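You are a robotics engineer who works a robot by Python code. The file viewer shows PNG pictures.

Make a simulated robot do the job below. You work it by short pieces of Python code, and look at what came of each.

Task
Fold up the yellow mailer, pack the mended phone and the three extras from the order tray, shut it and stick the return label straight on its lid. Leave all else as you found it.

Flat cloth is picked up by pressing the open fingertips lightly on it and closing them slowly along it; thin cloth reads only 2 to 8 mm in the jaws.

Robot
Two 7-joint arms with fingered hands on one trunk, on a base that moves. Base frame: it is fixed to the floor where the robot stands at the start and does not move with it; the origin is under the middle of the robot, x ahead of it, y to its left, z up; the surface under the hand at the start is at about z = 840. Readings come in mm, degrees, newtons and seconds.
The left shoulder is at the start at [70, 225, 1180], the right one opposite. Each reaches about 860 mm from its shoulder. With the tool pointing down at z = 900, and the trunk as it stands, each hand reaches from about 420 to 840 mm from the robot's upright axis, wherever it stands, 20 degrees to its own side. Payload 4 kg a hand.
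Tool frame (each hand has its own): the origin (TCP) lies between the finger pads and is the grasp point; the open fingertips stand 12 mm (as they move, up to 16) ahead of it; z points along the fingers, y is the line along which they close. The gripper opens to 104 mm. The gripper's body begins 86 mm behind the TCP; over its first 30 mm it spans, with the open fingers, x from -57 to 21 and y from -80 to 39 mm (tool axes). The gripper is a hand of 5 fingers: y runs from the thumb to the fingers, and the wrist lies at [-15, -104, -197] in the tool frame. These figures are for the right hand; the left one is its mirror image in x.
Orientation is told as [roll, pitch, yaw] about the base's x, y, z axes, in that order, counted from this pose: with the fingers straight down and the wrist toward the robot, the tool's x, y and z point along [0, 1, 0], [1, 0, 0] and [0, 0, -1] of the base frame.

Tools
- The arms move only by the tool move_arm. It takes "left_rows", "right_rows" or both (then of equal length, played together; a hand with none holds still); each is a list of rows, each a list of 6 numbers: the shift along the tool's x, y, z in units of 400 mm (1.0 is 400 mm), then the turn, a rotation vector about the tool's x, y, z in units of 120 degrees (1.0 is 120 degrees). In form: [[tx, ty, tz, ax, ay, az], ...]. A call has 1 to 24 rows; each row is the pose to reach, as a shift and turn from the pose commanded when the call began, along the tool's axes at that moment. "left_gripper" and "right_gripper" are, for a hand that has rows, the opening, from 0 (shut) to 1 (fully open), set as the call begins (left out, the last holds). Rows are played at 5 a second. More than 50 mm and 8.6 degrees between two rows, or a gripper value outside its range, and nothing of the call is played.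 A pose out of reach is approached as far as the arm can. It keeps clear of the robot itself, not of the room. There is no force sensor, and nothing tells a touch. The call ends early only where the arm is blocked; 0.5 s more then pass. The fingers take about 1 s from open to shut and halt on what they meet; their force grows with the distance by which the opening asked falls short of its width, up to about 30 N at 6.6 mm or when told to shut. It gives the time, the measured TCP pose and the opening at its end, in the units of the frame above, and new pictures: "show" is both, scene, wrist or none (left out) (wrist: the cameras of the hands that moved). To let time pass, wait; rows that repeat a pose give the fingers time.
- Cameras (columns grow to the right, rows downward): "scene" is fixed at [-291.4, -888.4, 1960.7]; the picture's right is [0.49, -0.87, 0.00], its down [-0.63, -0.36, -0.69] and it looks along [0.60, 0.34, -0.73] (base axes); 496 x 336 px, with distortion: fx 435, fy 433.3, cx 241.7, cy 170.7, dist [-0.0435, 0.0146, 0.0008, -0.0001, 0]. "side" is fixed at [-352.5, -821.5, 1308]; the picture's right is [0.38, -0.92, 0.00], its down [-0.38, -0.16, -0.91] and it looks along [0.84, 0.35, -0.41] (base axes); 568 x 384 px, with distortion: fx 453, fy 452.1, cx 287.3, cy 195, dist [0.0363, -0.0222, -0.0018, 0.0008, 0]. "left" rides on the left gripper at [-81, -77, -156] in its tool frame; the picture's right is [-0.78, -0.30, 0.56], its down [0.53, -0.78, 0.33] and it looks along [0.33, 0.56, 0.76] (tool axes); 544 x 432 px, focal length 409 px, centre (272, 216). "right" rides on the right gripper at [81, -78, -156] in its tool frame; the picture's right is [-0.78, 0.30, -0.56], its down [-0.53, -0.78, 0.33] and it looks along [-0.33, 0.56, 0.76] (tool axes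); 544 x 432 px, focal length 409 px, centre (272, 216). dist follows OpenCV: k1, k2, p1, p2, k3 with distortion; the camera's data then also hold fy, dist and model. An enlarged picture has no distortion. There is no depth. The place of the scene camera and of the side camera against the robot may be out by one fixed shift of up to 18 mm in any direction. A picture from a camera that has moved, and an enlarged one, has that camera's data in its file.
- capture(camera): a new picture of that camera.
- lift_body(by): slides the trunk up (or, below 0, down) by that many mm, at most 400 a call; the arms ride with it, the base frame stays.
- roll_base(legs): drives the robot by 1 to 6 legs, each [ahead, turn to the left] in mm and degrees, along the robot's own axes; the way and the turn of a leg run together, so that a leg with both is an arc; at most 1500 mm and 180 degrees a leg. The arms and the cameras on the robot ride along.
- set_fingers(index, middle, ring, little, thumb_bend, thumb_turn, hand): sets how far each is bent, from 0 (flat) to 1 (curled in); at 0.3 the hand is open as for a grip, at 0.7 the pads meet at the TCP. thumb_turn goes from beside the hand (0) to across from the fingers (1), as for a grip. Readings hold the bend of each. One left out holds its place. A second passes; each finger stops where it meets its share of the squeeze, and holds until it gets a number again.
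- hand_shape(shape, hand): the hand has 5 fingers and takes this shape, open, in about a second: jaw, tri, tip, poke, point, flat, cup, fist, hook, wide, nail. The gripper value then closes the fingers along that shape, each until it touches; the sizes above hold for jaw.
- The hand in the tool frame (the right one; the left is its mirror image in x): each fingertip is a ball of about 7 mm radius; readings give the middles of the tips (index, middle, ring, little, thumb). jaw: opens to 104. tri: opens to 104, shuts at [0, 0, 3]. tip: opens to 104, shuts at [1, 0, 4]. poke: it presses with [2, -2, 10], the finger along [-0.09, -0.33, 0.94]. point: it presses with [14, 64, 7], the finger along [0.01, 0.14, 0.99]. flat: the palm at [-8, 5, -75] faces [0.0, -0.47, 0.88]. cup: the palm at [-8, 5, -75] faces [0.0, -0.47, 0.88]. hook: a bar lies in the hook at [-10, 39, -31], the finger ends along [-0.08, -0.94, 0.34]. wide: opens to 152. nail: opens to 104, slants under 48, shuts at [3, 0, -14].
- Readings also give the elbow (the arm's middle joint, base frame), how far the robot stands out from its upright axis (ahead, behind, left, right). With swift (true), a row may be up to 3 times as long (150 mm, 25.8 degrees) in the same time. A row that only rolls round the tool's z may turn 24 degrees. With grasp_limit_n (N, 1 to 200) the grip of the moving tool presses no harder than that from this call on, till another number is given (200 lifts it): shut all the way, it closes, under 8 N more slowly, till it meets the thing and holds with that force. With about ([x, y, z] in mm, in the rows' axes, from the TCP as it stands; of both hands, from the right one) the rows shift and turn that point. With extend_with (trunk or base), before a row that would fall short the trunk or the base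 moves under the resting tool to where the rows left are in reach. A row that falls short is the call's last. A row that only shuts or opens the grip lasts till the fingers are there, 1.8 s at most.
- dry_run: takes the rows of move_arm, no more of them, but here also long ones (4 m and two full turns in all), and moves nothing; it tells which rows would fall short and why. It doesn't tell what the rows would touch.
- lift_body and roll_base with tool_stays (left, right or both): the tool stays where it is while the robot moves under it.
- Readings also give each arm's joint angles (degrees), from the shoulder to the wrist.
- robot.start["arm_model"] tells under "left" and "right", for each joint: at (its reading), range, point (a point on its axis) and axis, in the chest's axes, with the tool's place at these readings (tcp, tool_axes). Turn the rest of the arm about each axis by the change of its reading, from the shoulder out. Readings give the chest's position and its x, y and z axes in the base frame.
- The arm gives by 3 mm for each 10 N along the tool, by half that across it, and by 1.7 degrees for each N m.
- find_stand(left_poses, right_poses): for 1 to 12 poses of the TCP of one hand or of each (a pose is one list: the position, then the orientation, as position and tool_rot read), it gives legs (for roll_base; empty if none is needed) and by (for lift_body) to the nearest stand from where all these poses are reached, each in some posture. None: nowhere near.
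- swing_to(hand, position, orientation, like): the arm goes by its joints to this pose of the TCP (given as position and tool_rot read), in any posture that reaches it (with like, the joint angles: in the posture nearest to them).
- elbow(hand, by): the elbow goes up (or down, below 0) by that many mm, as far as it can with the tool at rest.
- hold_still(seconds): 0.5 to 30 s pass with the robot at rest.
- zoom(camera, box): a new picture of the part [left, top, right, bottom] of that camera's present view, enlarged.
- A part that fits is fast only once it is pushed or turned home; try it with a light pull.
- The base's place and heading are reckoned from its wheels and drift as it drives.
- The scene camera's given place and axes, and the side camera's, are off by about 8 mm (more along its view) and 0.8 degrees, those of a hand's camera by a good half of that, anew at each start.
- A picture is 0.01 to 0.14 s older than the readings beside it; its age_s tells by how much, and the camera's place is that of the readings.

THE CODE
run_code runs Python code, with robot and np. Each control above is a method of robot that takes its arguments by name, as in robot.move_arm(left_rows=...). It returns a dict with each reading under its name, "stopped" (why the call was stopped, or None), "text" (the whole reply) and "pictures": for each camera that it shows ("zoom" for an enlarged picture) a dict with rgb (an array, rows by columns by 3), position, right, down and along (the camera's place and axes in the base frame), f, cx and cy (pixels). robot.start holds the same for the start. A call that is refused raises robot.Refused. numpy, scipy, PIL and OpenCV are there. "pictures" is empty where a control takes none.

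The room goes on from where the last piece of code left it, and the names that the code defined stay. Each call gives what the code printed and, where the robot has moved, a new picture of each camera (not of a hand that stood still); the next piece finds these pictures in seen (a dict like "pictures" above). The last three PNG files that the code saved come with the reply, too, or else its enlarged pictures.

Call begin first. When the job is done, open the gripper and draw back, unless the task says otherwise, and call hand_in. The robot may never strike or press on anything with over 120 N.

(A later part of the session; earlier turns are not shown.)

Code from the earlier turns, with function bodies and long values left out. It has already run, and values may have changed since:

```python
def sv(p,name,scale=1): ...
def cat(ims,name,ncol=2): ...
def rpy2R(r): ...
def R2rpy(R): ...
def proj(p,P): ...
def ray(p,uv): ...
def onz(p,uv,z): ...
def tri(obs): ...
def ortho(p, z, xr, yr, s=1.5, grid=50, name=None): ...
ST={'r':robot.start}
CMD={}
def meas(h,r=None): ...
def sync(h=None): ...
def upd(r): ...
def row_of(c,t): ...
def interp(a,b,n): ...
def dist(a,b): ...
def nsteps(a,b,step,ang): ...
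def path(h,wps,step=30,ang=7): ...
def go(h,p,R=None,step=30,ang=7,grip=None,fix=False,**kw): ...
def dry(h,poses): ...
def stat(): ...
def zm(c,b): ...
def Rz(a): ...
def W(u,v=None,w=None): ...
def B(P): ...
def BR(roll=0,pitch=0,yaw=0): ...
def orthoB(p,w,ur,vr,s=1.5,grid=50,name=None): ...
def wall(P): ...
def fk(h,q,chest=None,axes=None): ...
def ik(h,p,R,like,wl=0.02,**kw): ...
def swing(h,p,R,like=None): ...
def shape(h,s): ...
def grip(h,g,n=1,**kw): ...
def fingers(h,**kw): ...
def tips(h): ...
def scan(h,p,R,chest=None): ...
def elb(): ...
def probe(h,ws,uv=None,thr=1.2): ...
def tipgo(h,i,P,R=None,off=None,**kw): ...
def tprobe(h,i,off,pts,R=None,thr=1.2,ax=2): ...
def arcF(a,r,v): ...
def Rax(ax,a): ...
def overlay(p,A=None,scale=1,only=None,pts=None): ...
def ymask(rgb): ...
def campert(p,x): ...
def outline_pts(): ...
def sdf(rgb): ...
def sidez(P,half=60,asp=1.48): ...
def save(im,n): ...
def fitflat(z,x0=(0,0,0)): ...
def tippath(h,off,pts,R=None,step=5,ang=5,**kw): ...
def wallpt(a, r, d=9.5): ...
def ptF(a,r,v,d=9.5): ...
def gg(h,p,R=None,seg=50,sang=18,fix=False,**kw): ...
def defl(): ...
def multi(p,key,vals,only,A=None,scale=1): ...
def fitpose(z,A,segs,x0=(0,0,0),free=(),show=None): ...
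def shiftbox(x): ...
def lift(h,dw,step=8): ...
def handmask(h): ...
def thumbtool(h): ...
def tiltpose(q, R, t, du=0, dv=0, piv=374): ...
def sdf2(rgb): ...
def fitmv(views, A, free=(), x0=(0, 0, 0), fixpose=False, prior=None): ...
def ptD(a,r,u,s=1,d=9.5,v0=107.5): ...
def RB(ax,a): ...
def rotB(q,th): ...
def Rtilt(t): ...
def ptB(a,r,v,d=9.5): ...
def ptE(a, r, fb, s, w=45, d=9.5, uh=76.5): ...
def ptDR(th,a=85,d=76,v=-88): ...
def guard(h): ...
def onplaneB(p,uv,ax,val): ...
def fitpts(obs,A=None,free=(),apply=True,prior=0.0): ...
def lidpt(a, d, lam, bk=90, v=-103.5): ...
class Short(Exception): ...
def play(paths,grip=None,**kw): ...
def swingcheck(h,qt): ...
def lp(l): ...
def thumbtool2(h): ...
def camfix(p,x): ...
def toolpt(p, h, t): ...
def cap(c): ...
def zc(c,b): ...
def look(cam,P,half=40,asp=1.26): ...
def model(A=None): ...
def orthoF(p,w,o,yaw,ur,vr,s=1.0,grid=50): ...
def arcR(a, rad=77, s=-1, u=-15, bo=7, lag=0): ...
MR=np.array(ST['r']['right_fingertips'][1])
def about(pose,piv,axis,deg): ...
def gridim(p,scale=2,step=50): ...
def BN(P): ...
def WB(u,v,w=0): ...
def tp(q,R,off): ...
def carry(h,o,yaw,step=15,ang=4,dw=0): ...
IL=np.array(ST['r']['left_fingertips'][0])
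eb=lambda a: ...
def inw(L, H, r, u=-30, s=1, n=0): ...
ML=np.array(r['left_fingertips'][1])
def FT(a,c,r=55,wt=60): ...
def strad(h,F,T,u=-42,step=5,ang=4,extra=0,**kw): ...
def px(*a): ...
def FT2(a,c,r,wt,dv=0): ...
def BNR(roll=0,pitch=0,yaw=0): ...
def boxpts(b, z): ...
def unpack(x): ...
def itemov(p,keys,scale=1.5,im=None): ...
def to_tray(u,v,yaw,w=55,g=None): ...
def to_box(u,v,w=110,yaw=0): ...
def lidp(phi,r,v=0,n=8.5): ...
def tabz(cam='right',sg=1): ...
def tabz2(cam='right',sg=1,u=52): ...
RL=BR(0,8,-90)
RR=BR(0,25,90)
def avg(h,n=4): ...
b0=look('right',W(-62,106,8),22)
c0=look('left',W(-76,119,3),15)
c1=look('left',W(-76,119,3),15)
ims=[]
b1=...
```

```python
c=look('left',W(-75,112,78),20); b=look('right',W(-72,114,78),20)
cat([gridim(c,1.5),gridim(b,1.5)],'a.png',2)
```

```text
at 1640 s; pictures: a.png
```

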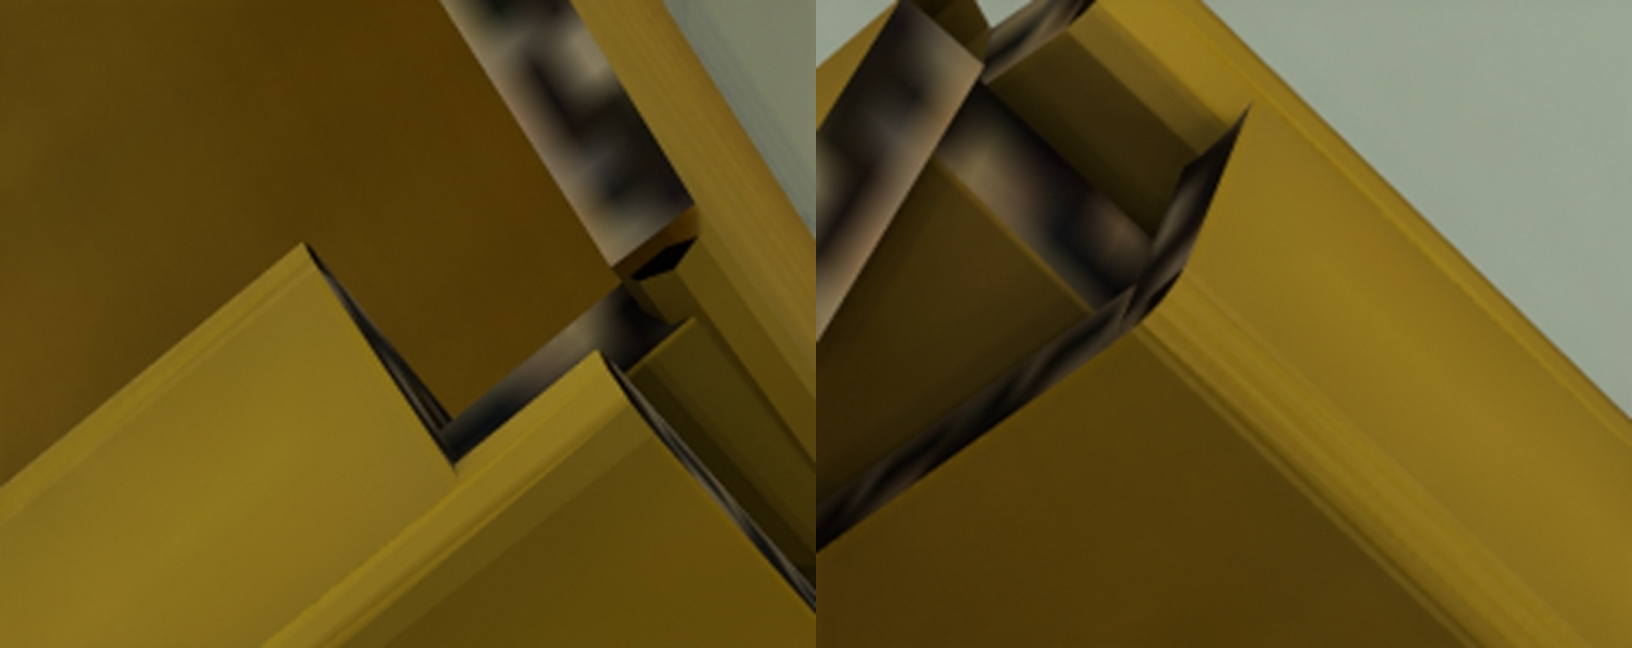

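```python
for nm,(pc,pb) in {'outer':((457,467),(1252-816,102)),'inner':((314,262),(1186-816,266)),'inner2':((304,243),(1168-816,296)),'Fin':((614,267),(984-816,66)),'Fout':((693,205),(903-816,0))}.items():
    r=tri([(b,np.array(pb)/1.5),(c,np.array(pc)/1.5)]); print(nm,np.round(B(r[0]),1),np.round(r[1],1).tolist())
print(B(tips('left'))[0].round(1))
```

```text
outer [-74.4 117.7  79.5] [[3.2, 3.5], [3.8, -2.0]]
inner [-74.3 111.9  81.7] [[4.1, 4.2], [4.7, -2.5]]
inner2 [-74.3 111.2  81.6] [[3.5, 3.7], [4.0, -2.1]]
Fin [-79.7 114.7  78.1] [[2.5, 3.0], [3.0, -1.7]]
Fout [-82.  114.6  77.9] [[2.9, 3.5], [3.5, -2.0]]
[-25.6 126.9  61.4]
at 1640 s; pictures: none, as the robot has not moved
```

```python
tippath('left',IL,[(-25,127.5,78),(-25,125.5,85.5),(-25,121,89),(-25,112,91.5)],RL,step=4)
print(B(tips('left'))[0].round(1),B(tips('right'))[1].round(1))
c=look('left',W(-50,112,82),35); b=look('right',W(-25,112,86),20); b1=look('right',W(-50,106,12),30)
cat([c['rgb'],b['rgb'],overlay(b1,only=['slotL-1'])],'a.png',3)
```

```text
[-25.8 115.1  92.7] [-23.5 103.9  36. ]
at 1643 s; pictures: scene, left, side, a.png
```

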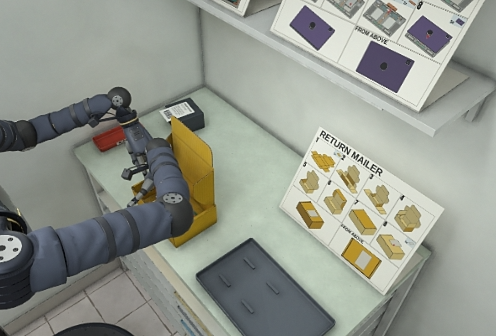

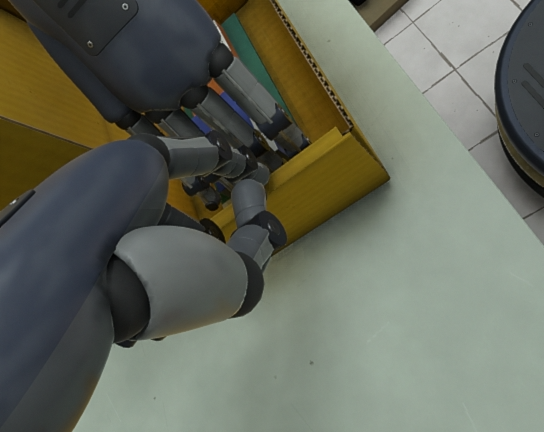

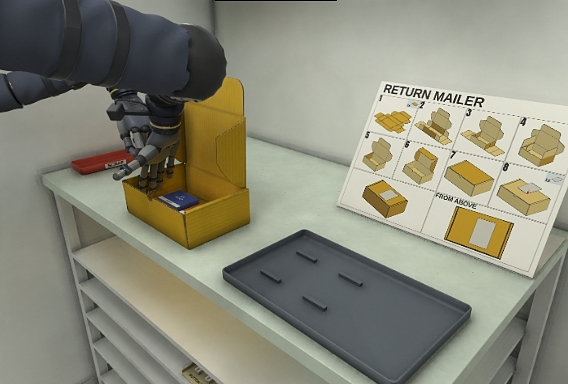

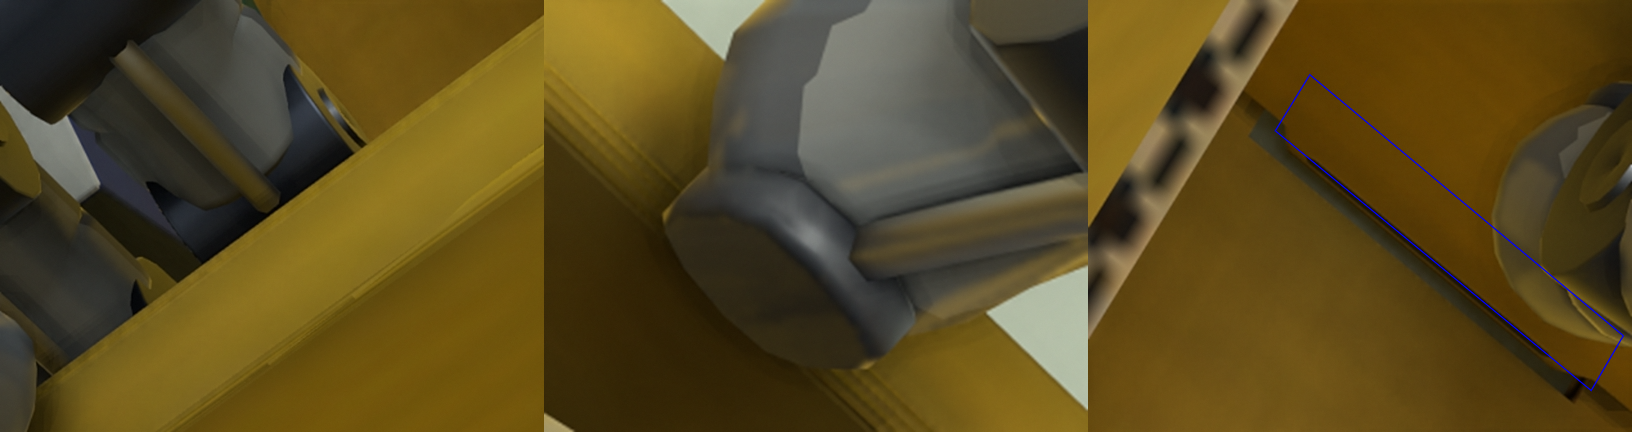

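```python
ims=[]
for q in [(-25,110,90),(-25,110,86),(-25,110,83)]:
    tippath('left',IL,[q],RL,step=2)
    print(q,B(tips('left'))[0].round(1),(B(meas('left')[0])-B(CMD['left'][0])).round(1),np.round(ST['r']['left_fingertips'][0],1),ST['r']['left_bend'])
    b=look('right',W(-25,112,86),22); b1=look('right',W(-50,106,12),30); ims+= [b['rgb'],overlay(b1,only=['slotL-1'])]
cat(ims[0::2]+ims[1::2],'a.png',3)
```

```text
(-25, 110, 90) [-24.6 112.8  90.9] [0.7 1.3 0.5] [-13.7  61.1   0.1] [0.29, 1.0, 1.0, 1.0, 0.99, 0.87]
(-25, 110, 86) [-23.6 112.1  86.6] [0.8 1.3 0.9] [-12.8  61.8   0.9] [0.29, 1.0, 1.0, 1.0, 0.99, 0.87]
(-25, 110, 83) [-25.8 107.5  84.3] [-0.3 -0.   0.9] [-13.9  65.   -0.3] [0.26, 1.0, 1.0, 1.0, 0.99, 0.87]
at 1645 s; pictures: scene, left, side, a.png
```

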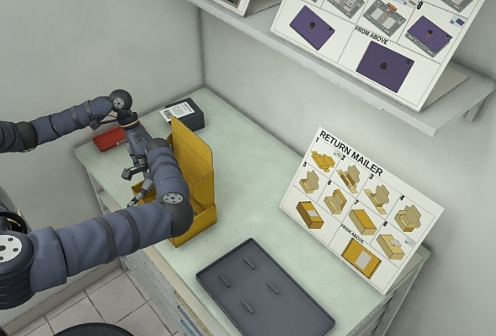

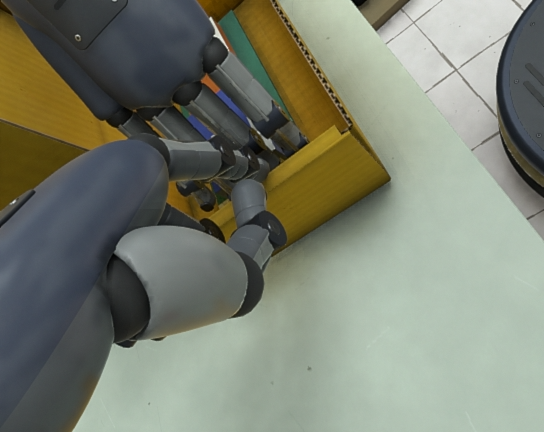

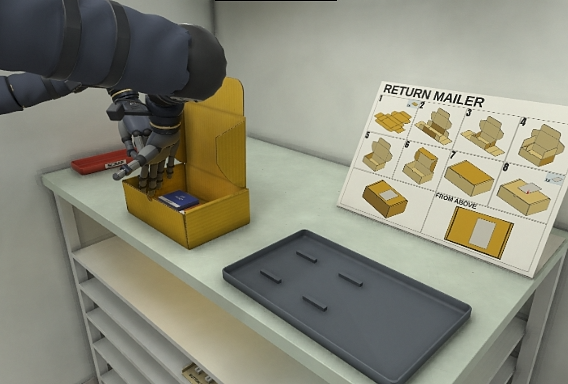

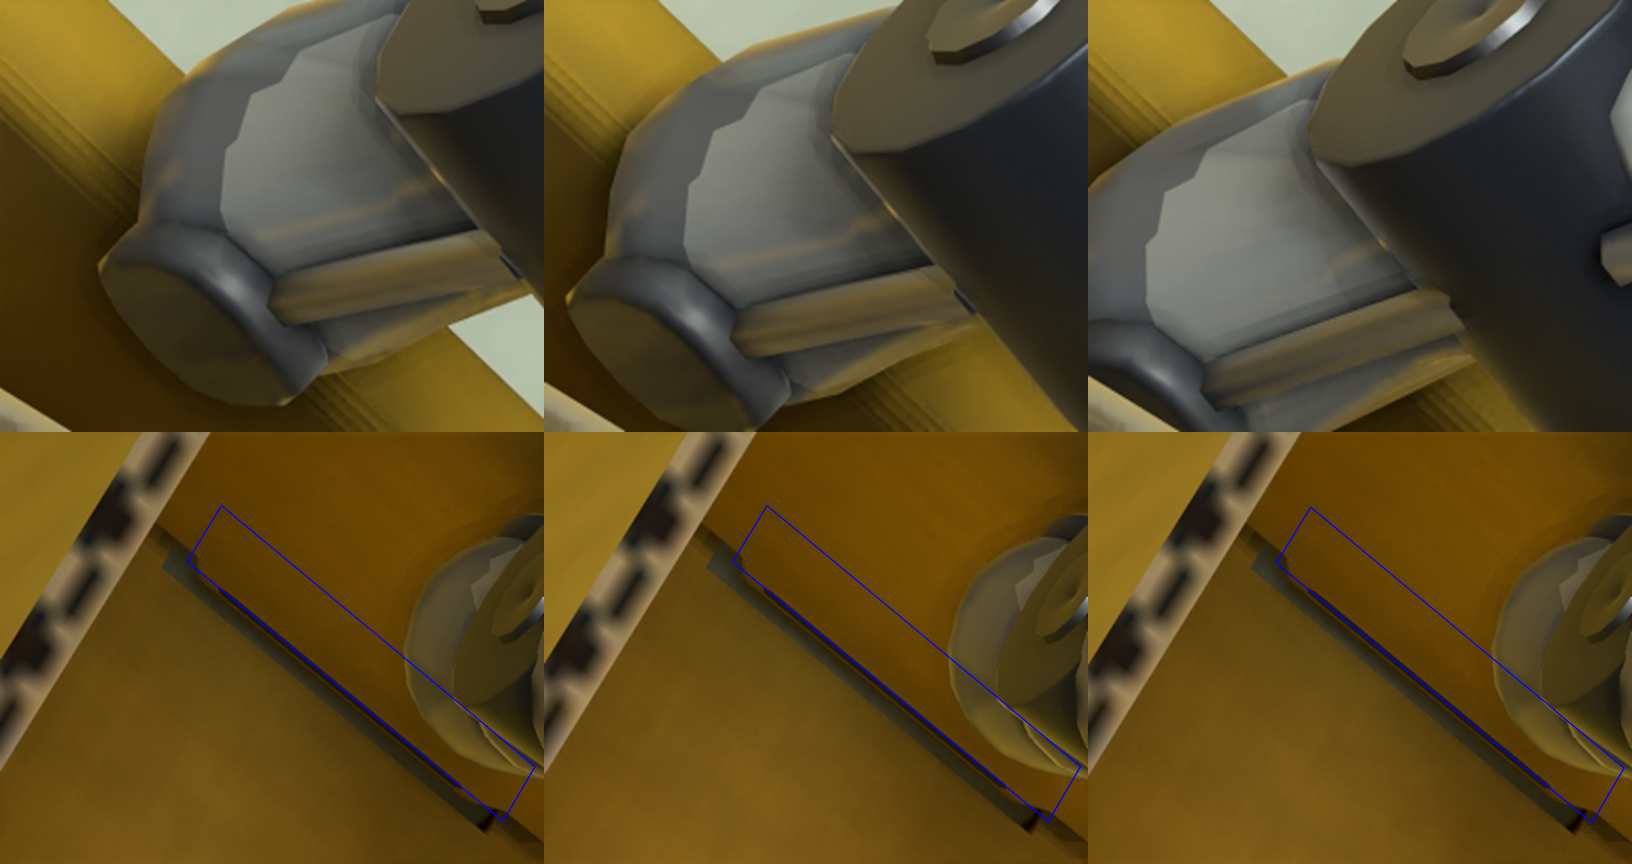

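```python
ims=[]
tippath('left',IL,[(-25,110,93),(-25,116,93)],RL,step=3)
for q in [(-25,115.5,88),(-25,115.5,85),(-25,115.5,82)]:
    tippath('left',IL,[q],RL,step=2)
    print(q,B(tips('left'))[0].round(1),(B(meas('left')[0])-B(CMD['left'][0])).round(1),np.round(ST['r']['left_fingertips'][0],1),ST['r']['left_bend'])
    b=look('right',W(-25,112,86),26); b1=look('right',W(-50,106,12),30); ims+= [b['rgb'],overlay(b1,only=['slotL-1'])]
cat(ims[0::2]+ims[1::2],'a.png',3)
```

```text
(-25, 115.5, 88) [-26.2 115.7  88.4] [-0.6 -0.4 -0. ] [-14.   61.9  -0.1] [0.29, 1.0, 1.0, 1.0, 0.99, 0.87]
(-25, 115.5, 85) [-25.9 115.7  86.7] [-0.4 -0.4  1. ] [-14.   61.9  -0.1] [0.29, 1.0, 1.0, 1.0, 0.99, 0.87]
(-25, 115.5, 82) [-25.7 115.   85. ] [-0.5 -0.1  1.6] [-13.6  62.8  -0.3] [0.29, 1.0, 1.0, 1.0, 0.99, 0.87]
at 1649 s; pictures: scene, left, side, a.png
```

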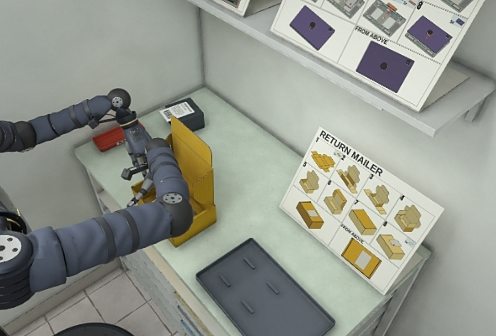

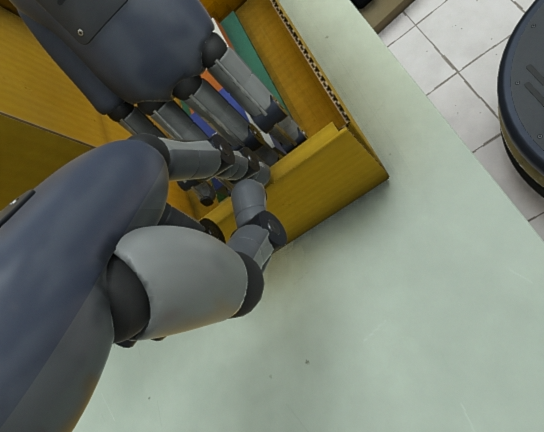

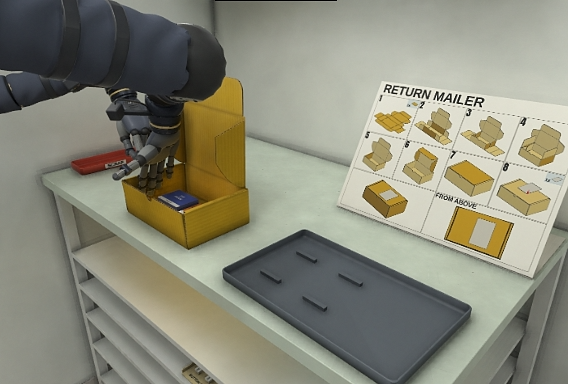

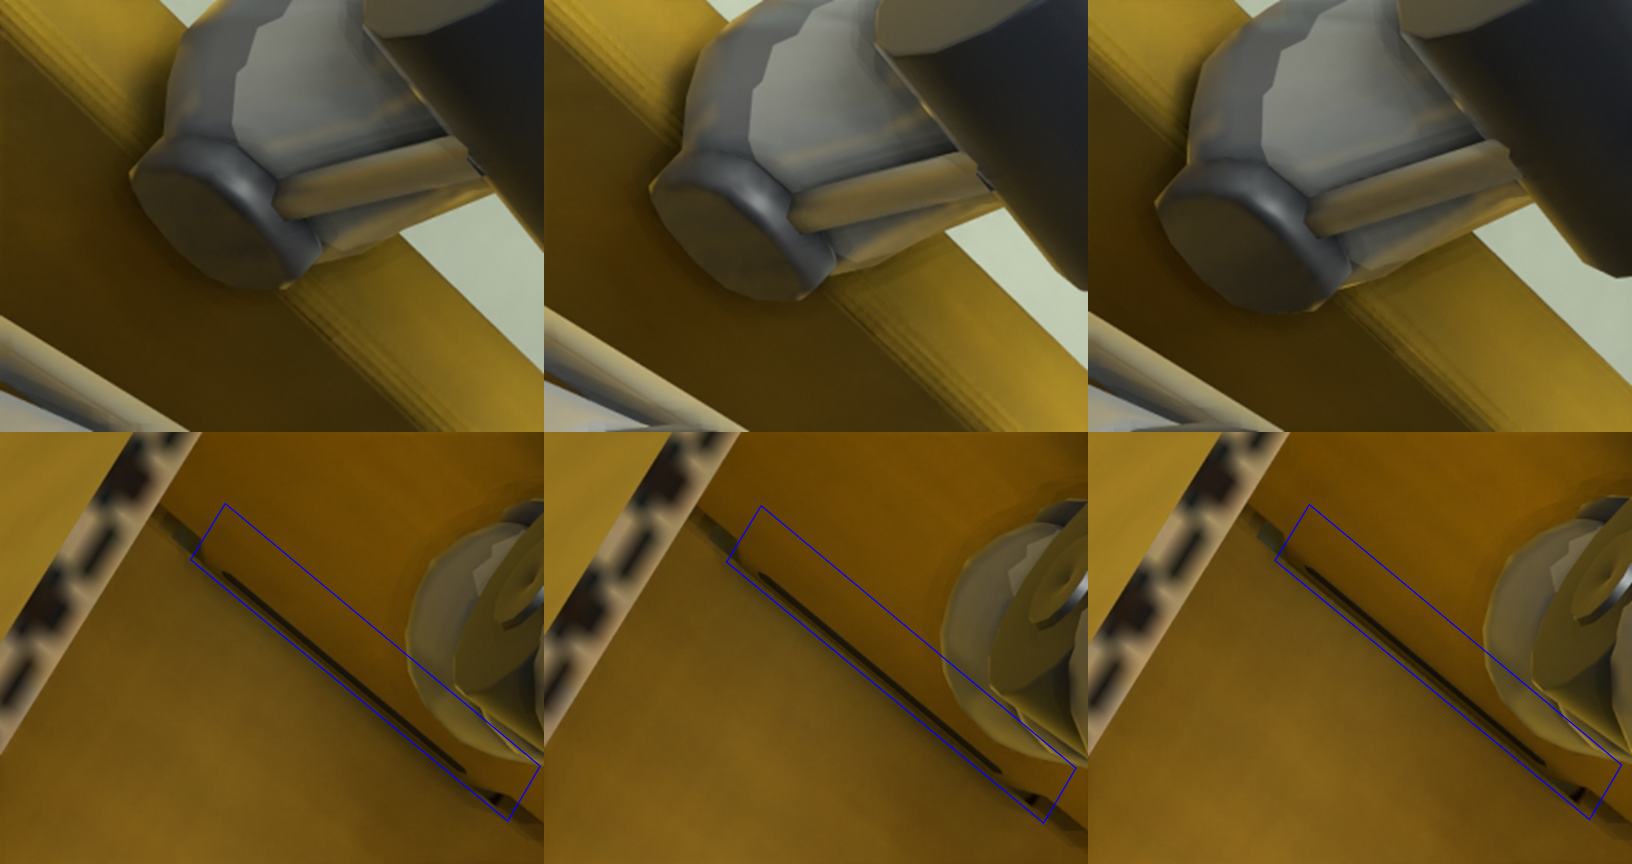

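```python
tippath('right',MR,[(-25,114.5,39.5)],RR,step=2)
b0=look('right',W(-50,108,12),30)
tippath('left',IL,[(-25,115,95),(-25,125,115)],RL,step=4)
b1=look('right',W(-50,108,12),30)
cat([overlay(b0,only=['slotL-1']),overlay(b1,only=['slotL-1'])],'a.png',2)
RF=BR(0,-20,-90)
for q,R in [((-30,85,86),RF),((-30,85,86),BR(0,-20,-75)),((-30,110,130),RF)]:
    p,_=tp(q,R,ML); r=ik('left',p,R,np.array(ST['r']['left_joint angles'],float)); e=fk('left',r[0])[2][3]; print(q,B(p).round(),r,B(e).round(),wall(e).round())
print(B(tips('right')).round(1))
```

```text
(-30, 85, 86) [-41. 178.  31.] (array([ 20.2,  31.1, -13.4,  73.1,  90.5, -86.7, -89.3]), np.float64(0.008464474060436999)) [-335.  349.  204.] 152.0
(-30, 85, 86) [-64. 172.  31.] (array([  6. ,  31.6,  -5.8,  89.2,  86.6, -74.2, -76.6]), np.float64(0.008984165825476651)) [-403.  355.  186.] 146.0
(-30, 110, 130) [-41. 203.  75.] (array([ 20.8,  34.7, -10.4,  77.4,  93.1, -90.8, -85. ]), np.float64(0.007386390204935153)) [-336.  368.  216.] 133.0
[[ -47.2  103.4   45.1]
 [ -25.6  106.8   35.6]
 [  -4.2  107.6   45.9]
 [  18.7   93.5   67. ]
 [-140.1    5.7  137.5]]
at 1652 s; pictures: scene, left, side, a.png
```

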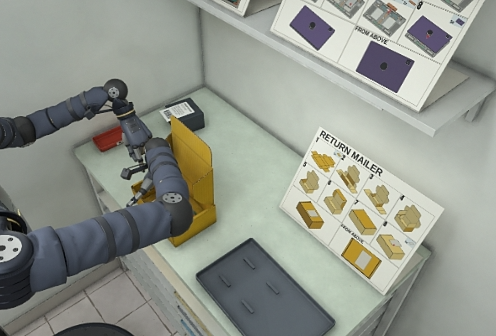

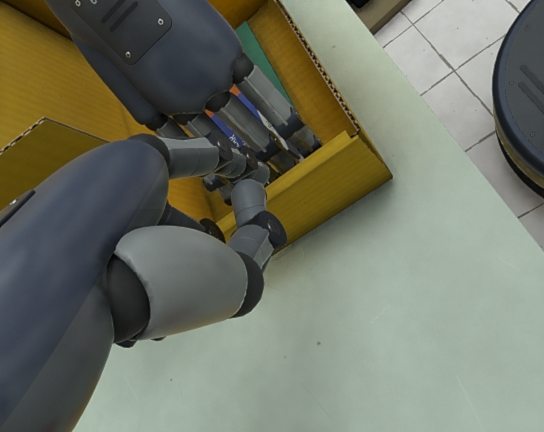

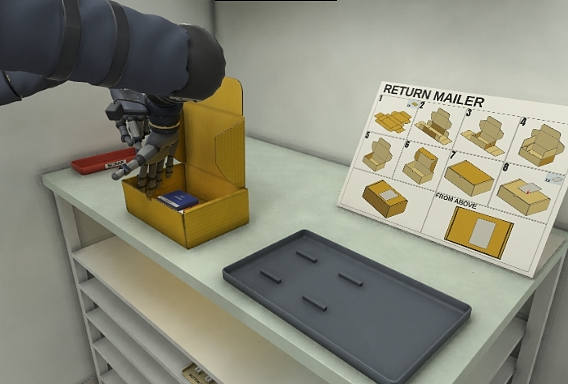

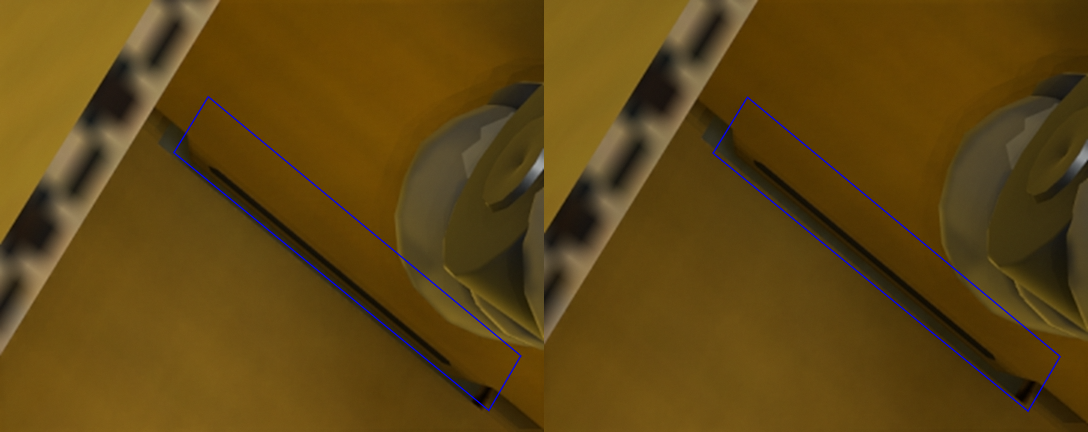

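```python
gg('left',W(-41,225,110),RF)
shape('left','flat')
tippath('left',ML,[(-30,120,115),(-30,93,96)],RF,step=10)
print(B(tips('left')).round(1),ST['r']['left_bend'],elb())
b=look('right',W(-35,105,86),45); d=sidez(W(-30,105,80),50)
cat([b['rgb'],d['rgb']],'a.png',2)
```

```text
elbow fix 108.0 1075.2 -> 159.0 1038.5
[[-52.4 105.6  96.8]
 [-28.9  94.3  97.5]
 [ -7.2 105.1  98.1]
 [ 14.1 129.9 101.4]
 [-82.2 151.4 104.2]] [0.0, 0.0, 0.0, 0.0, 0.71, 0.0] 175
at 1659 s; pictures: scene, right, left, side, a.png
```

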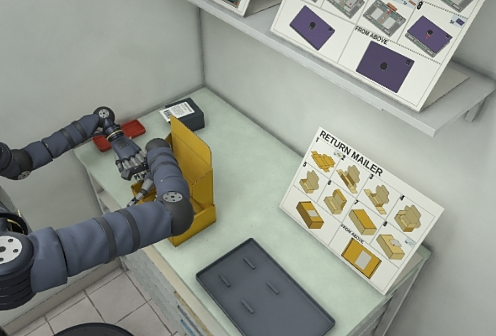

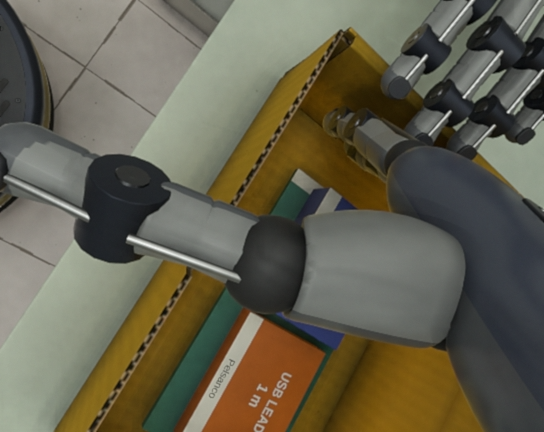

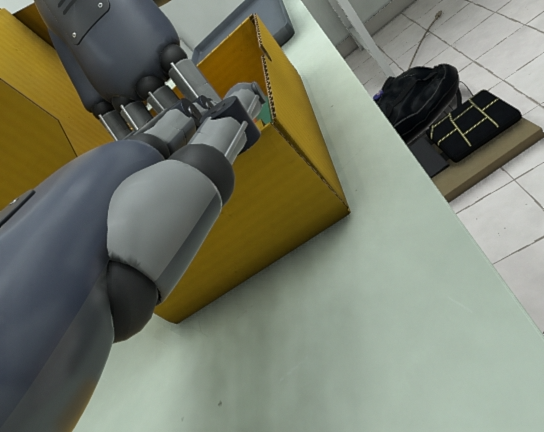

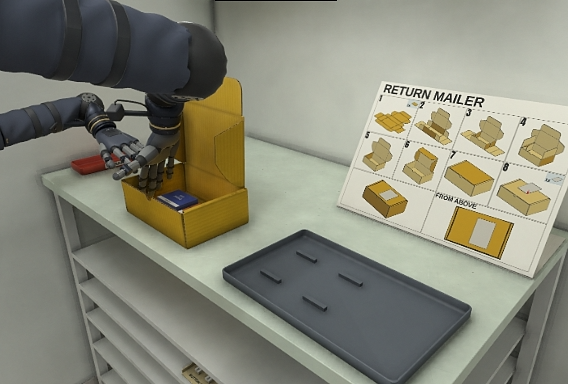

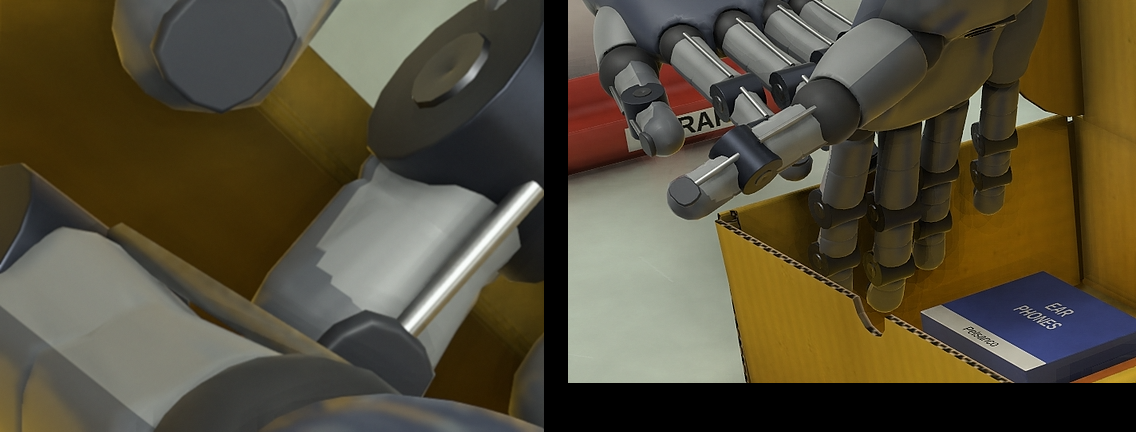

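```python
ims=[]
for w in [88,84,80,76]:
    tippath('left',ML,[(-30,92,w)],RF,step=2)
    print(w,B(tips('left'))[:3].round(1).tolist(),(B(meas('left')[0])-B(CMD['left'][0])).round(1),ST['r']['left_bend'][:4],np.round(ST['r']['left_fingertips'][1],1))
    b1=look('right',W(-50,108,12),30); ims+= [overlay(b1,only=['slotL-1'])]
cat(ims,'a.png',2)
```

```text
88 [[-53.7, 105.5, 90.4], [-32.7, 96.6, 84.1], [-8.5, 104.8, 91.9]] [-0.7  2.2  1.5] [0.0, 0.01, 0.0, 0.0] [  9.  101.9 -14. ]
84 [[-53.5, 105.6, 84.8], [-32.2, 95.8, 88.5], [-8.3, 104.7, 86.2]] [-0.   2.6  0.3] [0.0, 0.0, 0.01, 0.0] [  9.5 106.2 -23.2]
80 [[-54.9, 105.1, 84.1], [-32.3, 93.2, 85.7], [-8.9, 104.2, 83.8]] [-0.4  1.9  1.5] [0.0, 0.0, 0.01, 0.0] [ 10.1 108.1 -22. ]
76 [[-54.1, 105.6, 83.7], [-32.7, 93.6, 85.0], [-9.4, 104.5, 83.1]] [-0.6  1.7  3.9] [0.0, 0.0, 0.0, 0.0] [ 10.1 108.1 -22. ]
at 1663 s; pictures: scene, right, left, side, a.png
```

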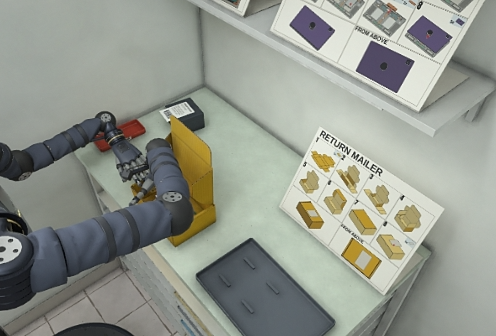

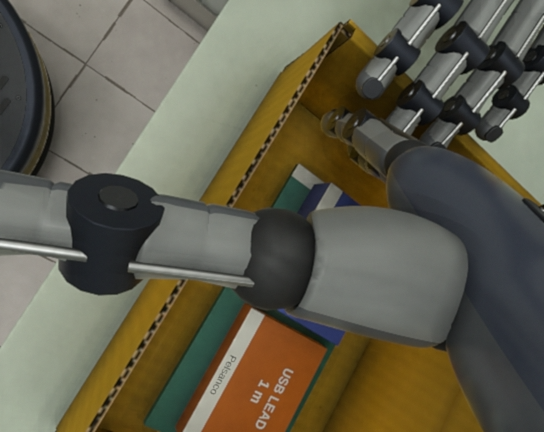

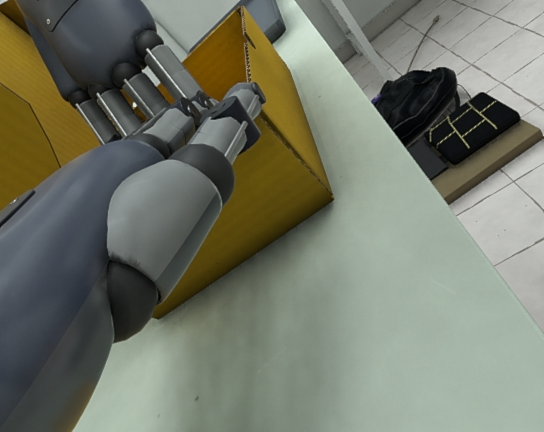

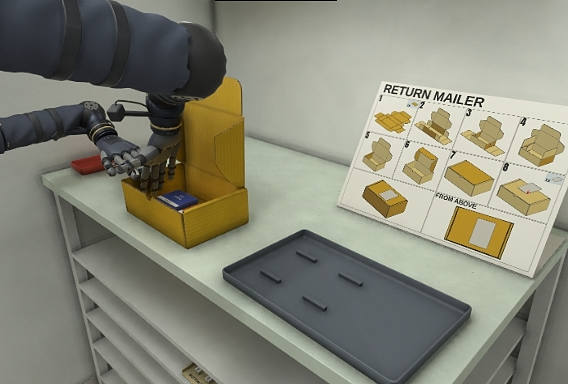

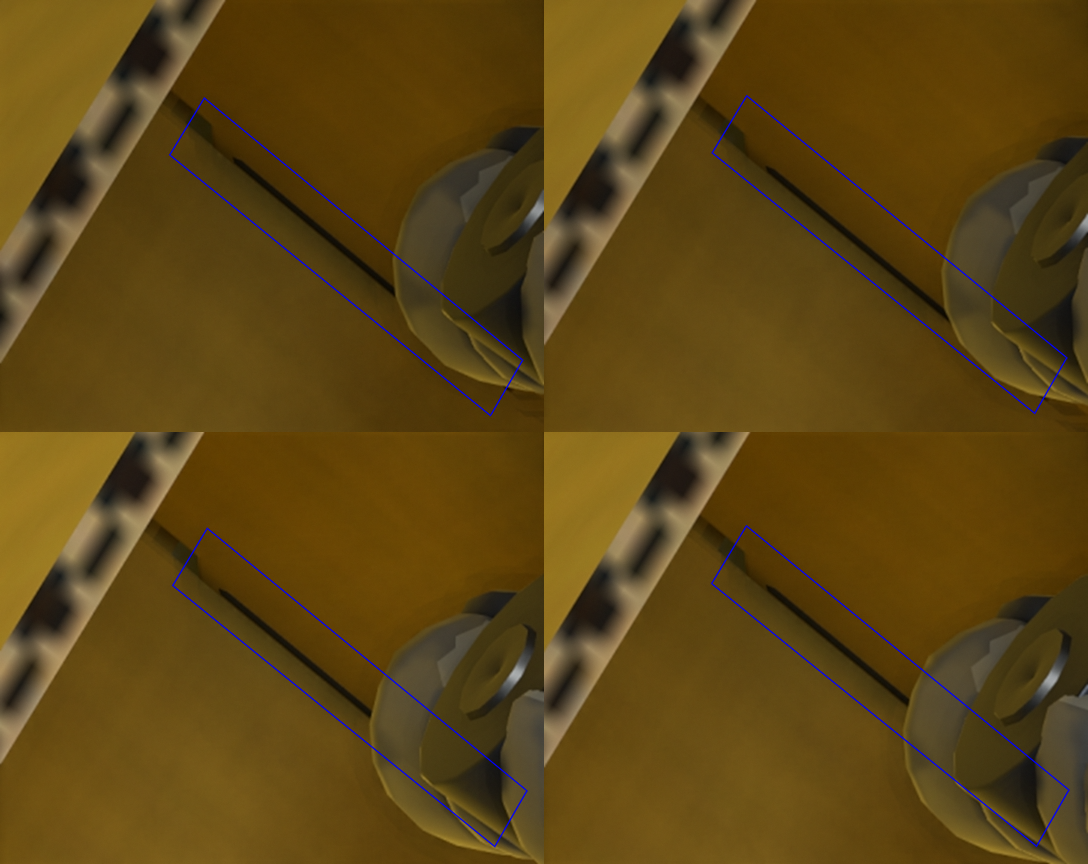

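```python
ims=[]
for w in [76,72,68,64]:
    tippath('left',ML,[(-30,92,w)],RF,step=2)
    print(w,B(tips('left'))[:3].round(1).tolist(),(B(meas('left')[0])-B(CMD['left'][0])).round(1),ST['r']['left_bend'][:4],np.round(ST['r']['left_fingertips'][1],1),B(tips('right'))[1].round(1))
    b1=look('right',W(-56,111,4),12); ims+= [b1['rgb']]
cat(ims,'a.png',2)
```

```text
76 [[-55.0, 106.2, 83.2], [-31.7, 93.6, 83.0], [-9.4, 104.0, 83.1]] [-0.6  1.3  3.9] [0.0, 0.0, 0.0, 0.0] [ 11.1 106.9 -20.3] [-17.6 102.   31.9]
72 [[-54.1, 105.5, 81.4], [-32.0, 95.1, 79.3], [-10.5, 103.6, 80.1]] [-0.4  1.   4.1] [0.0, 0.0, 0.0, 0.0] [ 10.7 105.4 -20.5] [-17.6 102.   31.8]
68 [[-54.4, 103.7, 80.2], [-31.5, 93.0, 77.8], [-9.3, 103.6, 80.4]] [-0.1  0.2  6.8] [0.0, 0.0, 0.0, 0.0] [ 11.2 106.7 -18.8] [-18.9 102.3  31.1]
64 [[-55.1, 104.7, 80.0], [-31.1, 92.7, 78.6], [-9.0, 101.8, 81.3]] [ 0.7 -1.1  9.8] [0.0, 0.0, 0.0, 0.0] [ 10.9 106.6 -19.9] [-19.3 102.   33.1]
at 1667 s; pictures: scene, left, side, a.png
```

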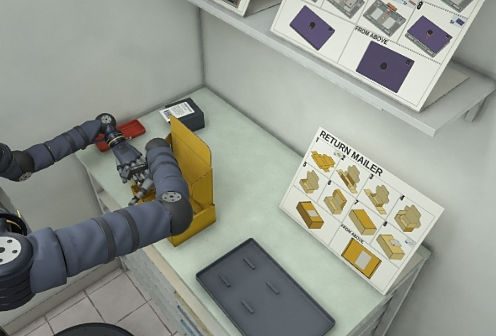

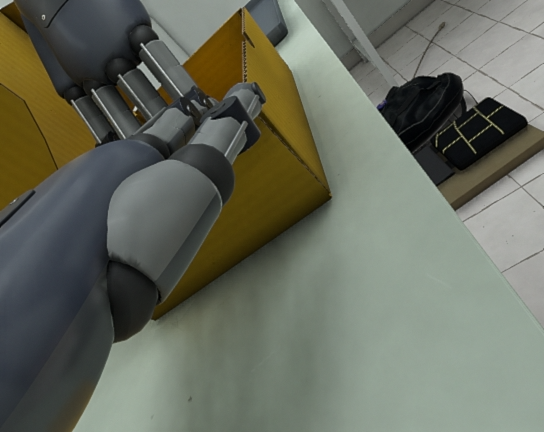

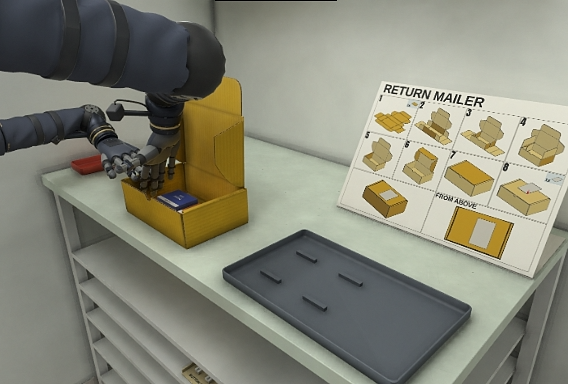

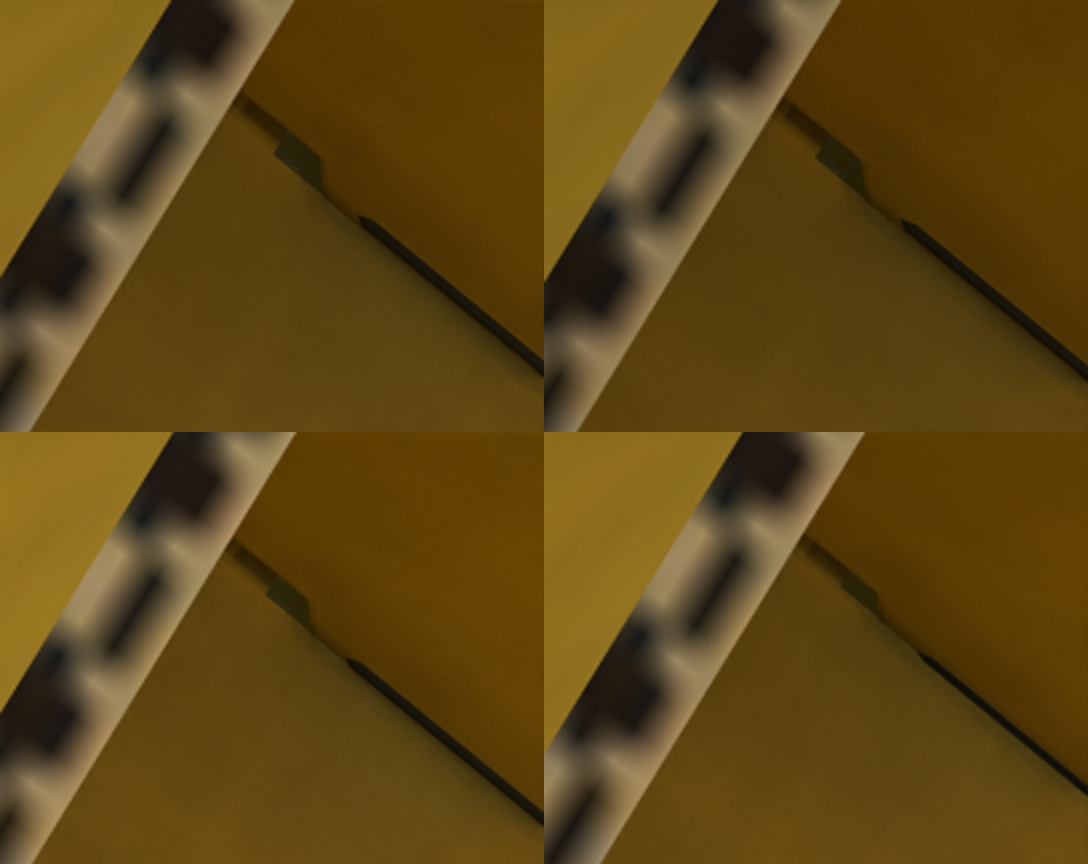

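```python
stat(); print(B(tips('right')).round(1),ST['r']['right_bend'])
tippath('right',MR,[(-25,100,42),(-25,80,62)],RR,step=4)
print(B(tips('left'))[:3].round(1).tolist(),(B(meas('left')[0])-B(CMD['left'][0])).round(1))
print(B(tips('right')).round(1),ST['r']['right_bend'])
b1=look('right',W(-56,111,4),12);b2=look('right',W(-70,114,78),22)
cat([b1['rgb'],b2['rgb']],'a.png',2)
```

```text
left [422.7, -87.2, 859.0] [1.3, -22.6, -112.4] w 0.0 j [19.2, 24.6, -2.8, 69.0, 83.6, -94.0, -94.9] elb [200.2, 147.9, 1023.0] err [ 0.2 -1.3  9.8]
right [362.4, -254.9, 905.3] [-0.2, 25.5, 67.6] w 166.2 j [74.9, 4.5, -100.1, 71.9, 83.0, -64.2, -21.1] elb [160.4, -478.7, 1211.9] err [-0.1 -5.  -1.3]
base [-112.1, -111.8, -22.2] chest [-113.0, -116.6, 1300.5] t 1666.5
[[ -44.7   98.5   44. ]
 [ -19.3  102.    33.1]
 [   0.5  101.8   44.4]
 [  21.3   88.5   65.5]
 [-138.2  -10.6  154.2]] [0.03, 0.02, 0.01, 0.0, 0.0, 0.13]
[[-53.9, 104.3, 77.9], [-30.7, 92.9, 80.0], [-8.3, 103.8, 77.8]] [ 0.4 -0.5 10.5]
[[ -45.4   69.8   69.8]
 [ -23.7   75.    59.3]
 [  -2.6   73.6   70.5]
 [  20.4   60.    91.4]
 [-137.6  -42.9  178.6]] [0.03, 0.02, 0.01, 0.0, 0.0, 0.13]
at 1671 s; pictures: scene, right, side, a.png
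```

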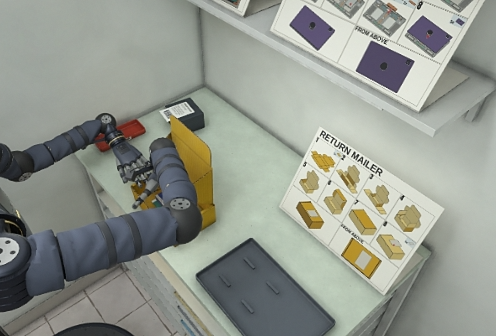

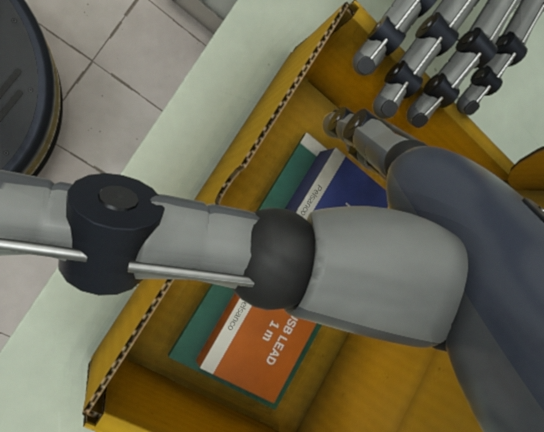

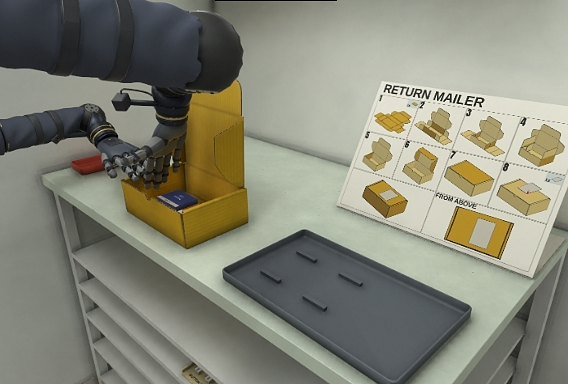

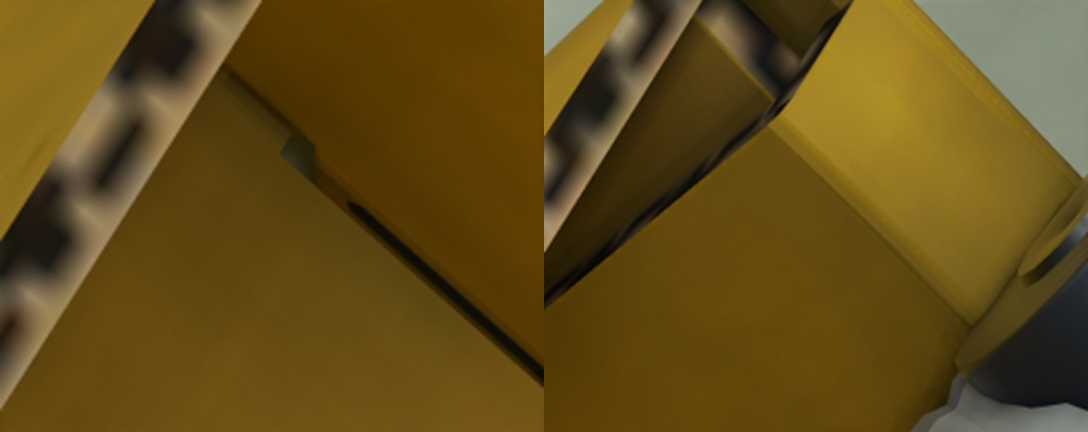

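```python
for i in range(4):
    upd(robot.hold_still(seconds=30))
print(B(tips('left'))[:3].round(1).tolist(),(B(meas('left')[0])-B(CMD['left'][0])).round(1))
ims=[look('right',W(-56,111,4),12)['rgb']]
for w in [70,76,82,90]:
    tippath('left',ML,[(-30,92,w)],RF,step=1.5)
    print(w,B(tips('left'))[:3].round(1).tolist(),(B(meas('left')[0])-B(CMD['left'][0])).round(1))
    ims.append(look('right',W(-56,111,4),12)['rgb'])
ims.append(look('right',W(-70,114,78),22)['rgb'])
cat(ims,'a.png',3)
```

```text
[[-51.4, 104.2, 77.6], [-28.9, 92.4, 76.6], [-6.8, 101.0, 82.2]] [ 1.3 -1.4 11. ]
70 [[-50.7, 104.1, 78.7], [-27.5, 93.8, 76.7], [-5.7, 103.8, 77.8]] [1.8 0.9 4.3]
76 [[-50.8, 103.9, 78.5], [-29.1, 91.2, 79.9], [-6.8, 100.3, 81.1]] [ 1.6 -1.1  3.4]
82 [[-52.3, 101.9, 82.8], [-30.1, 91.9, 80.0], [-7.6, 101.0, 81.6]] [-0.1  0.3 -1.1]
90 [[-52.0, 103.6, 89.2], [-29.9, 92.5, 86.9], [-7.3, 101.6, 88.4]] [ 0.1  1.  -2.1]
at 1797 s; pictures: scene, left, side, a.png
```

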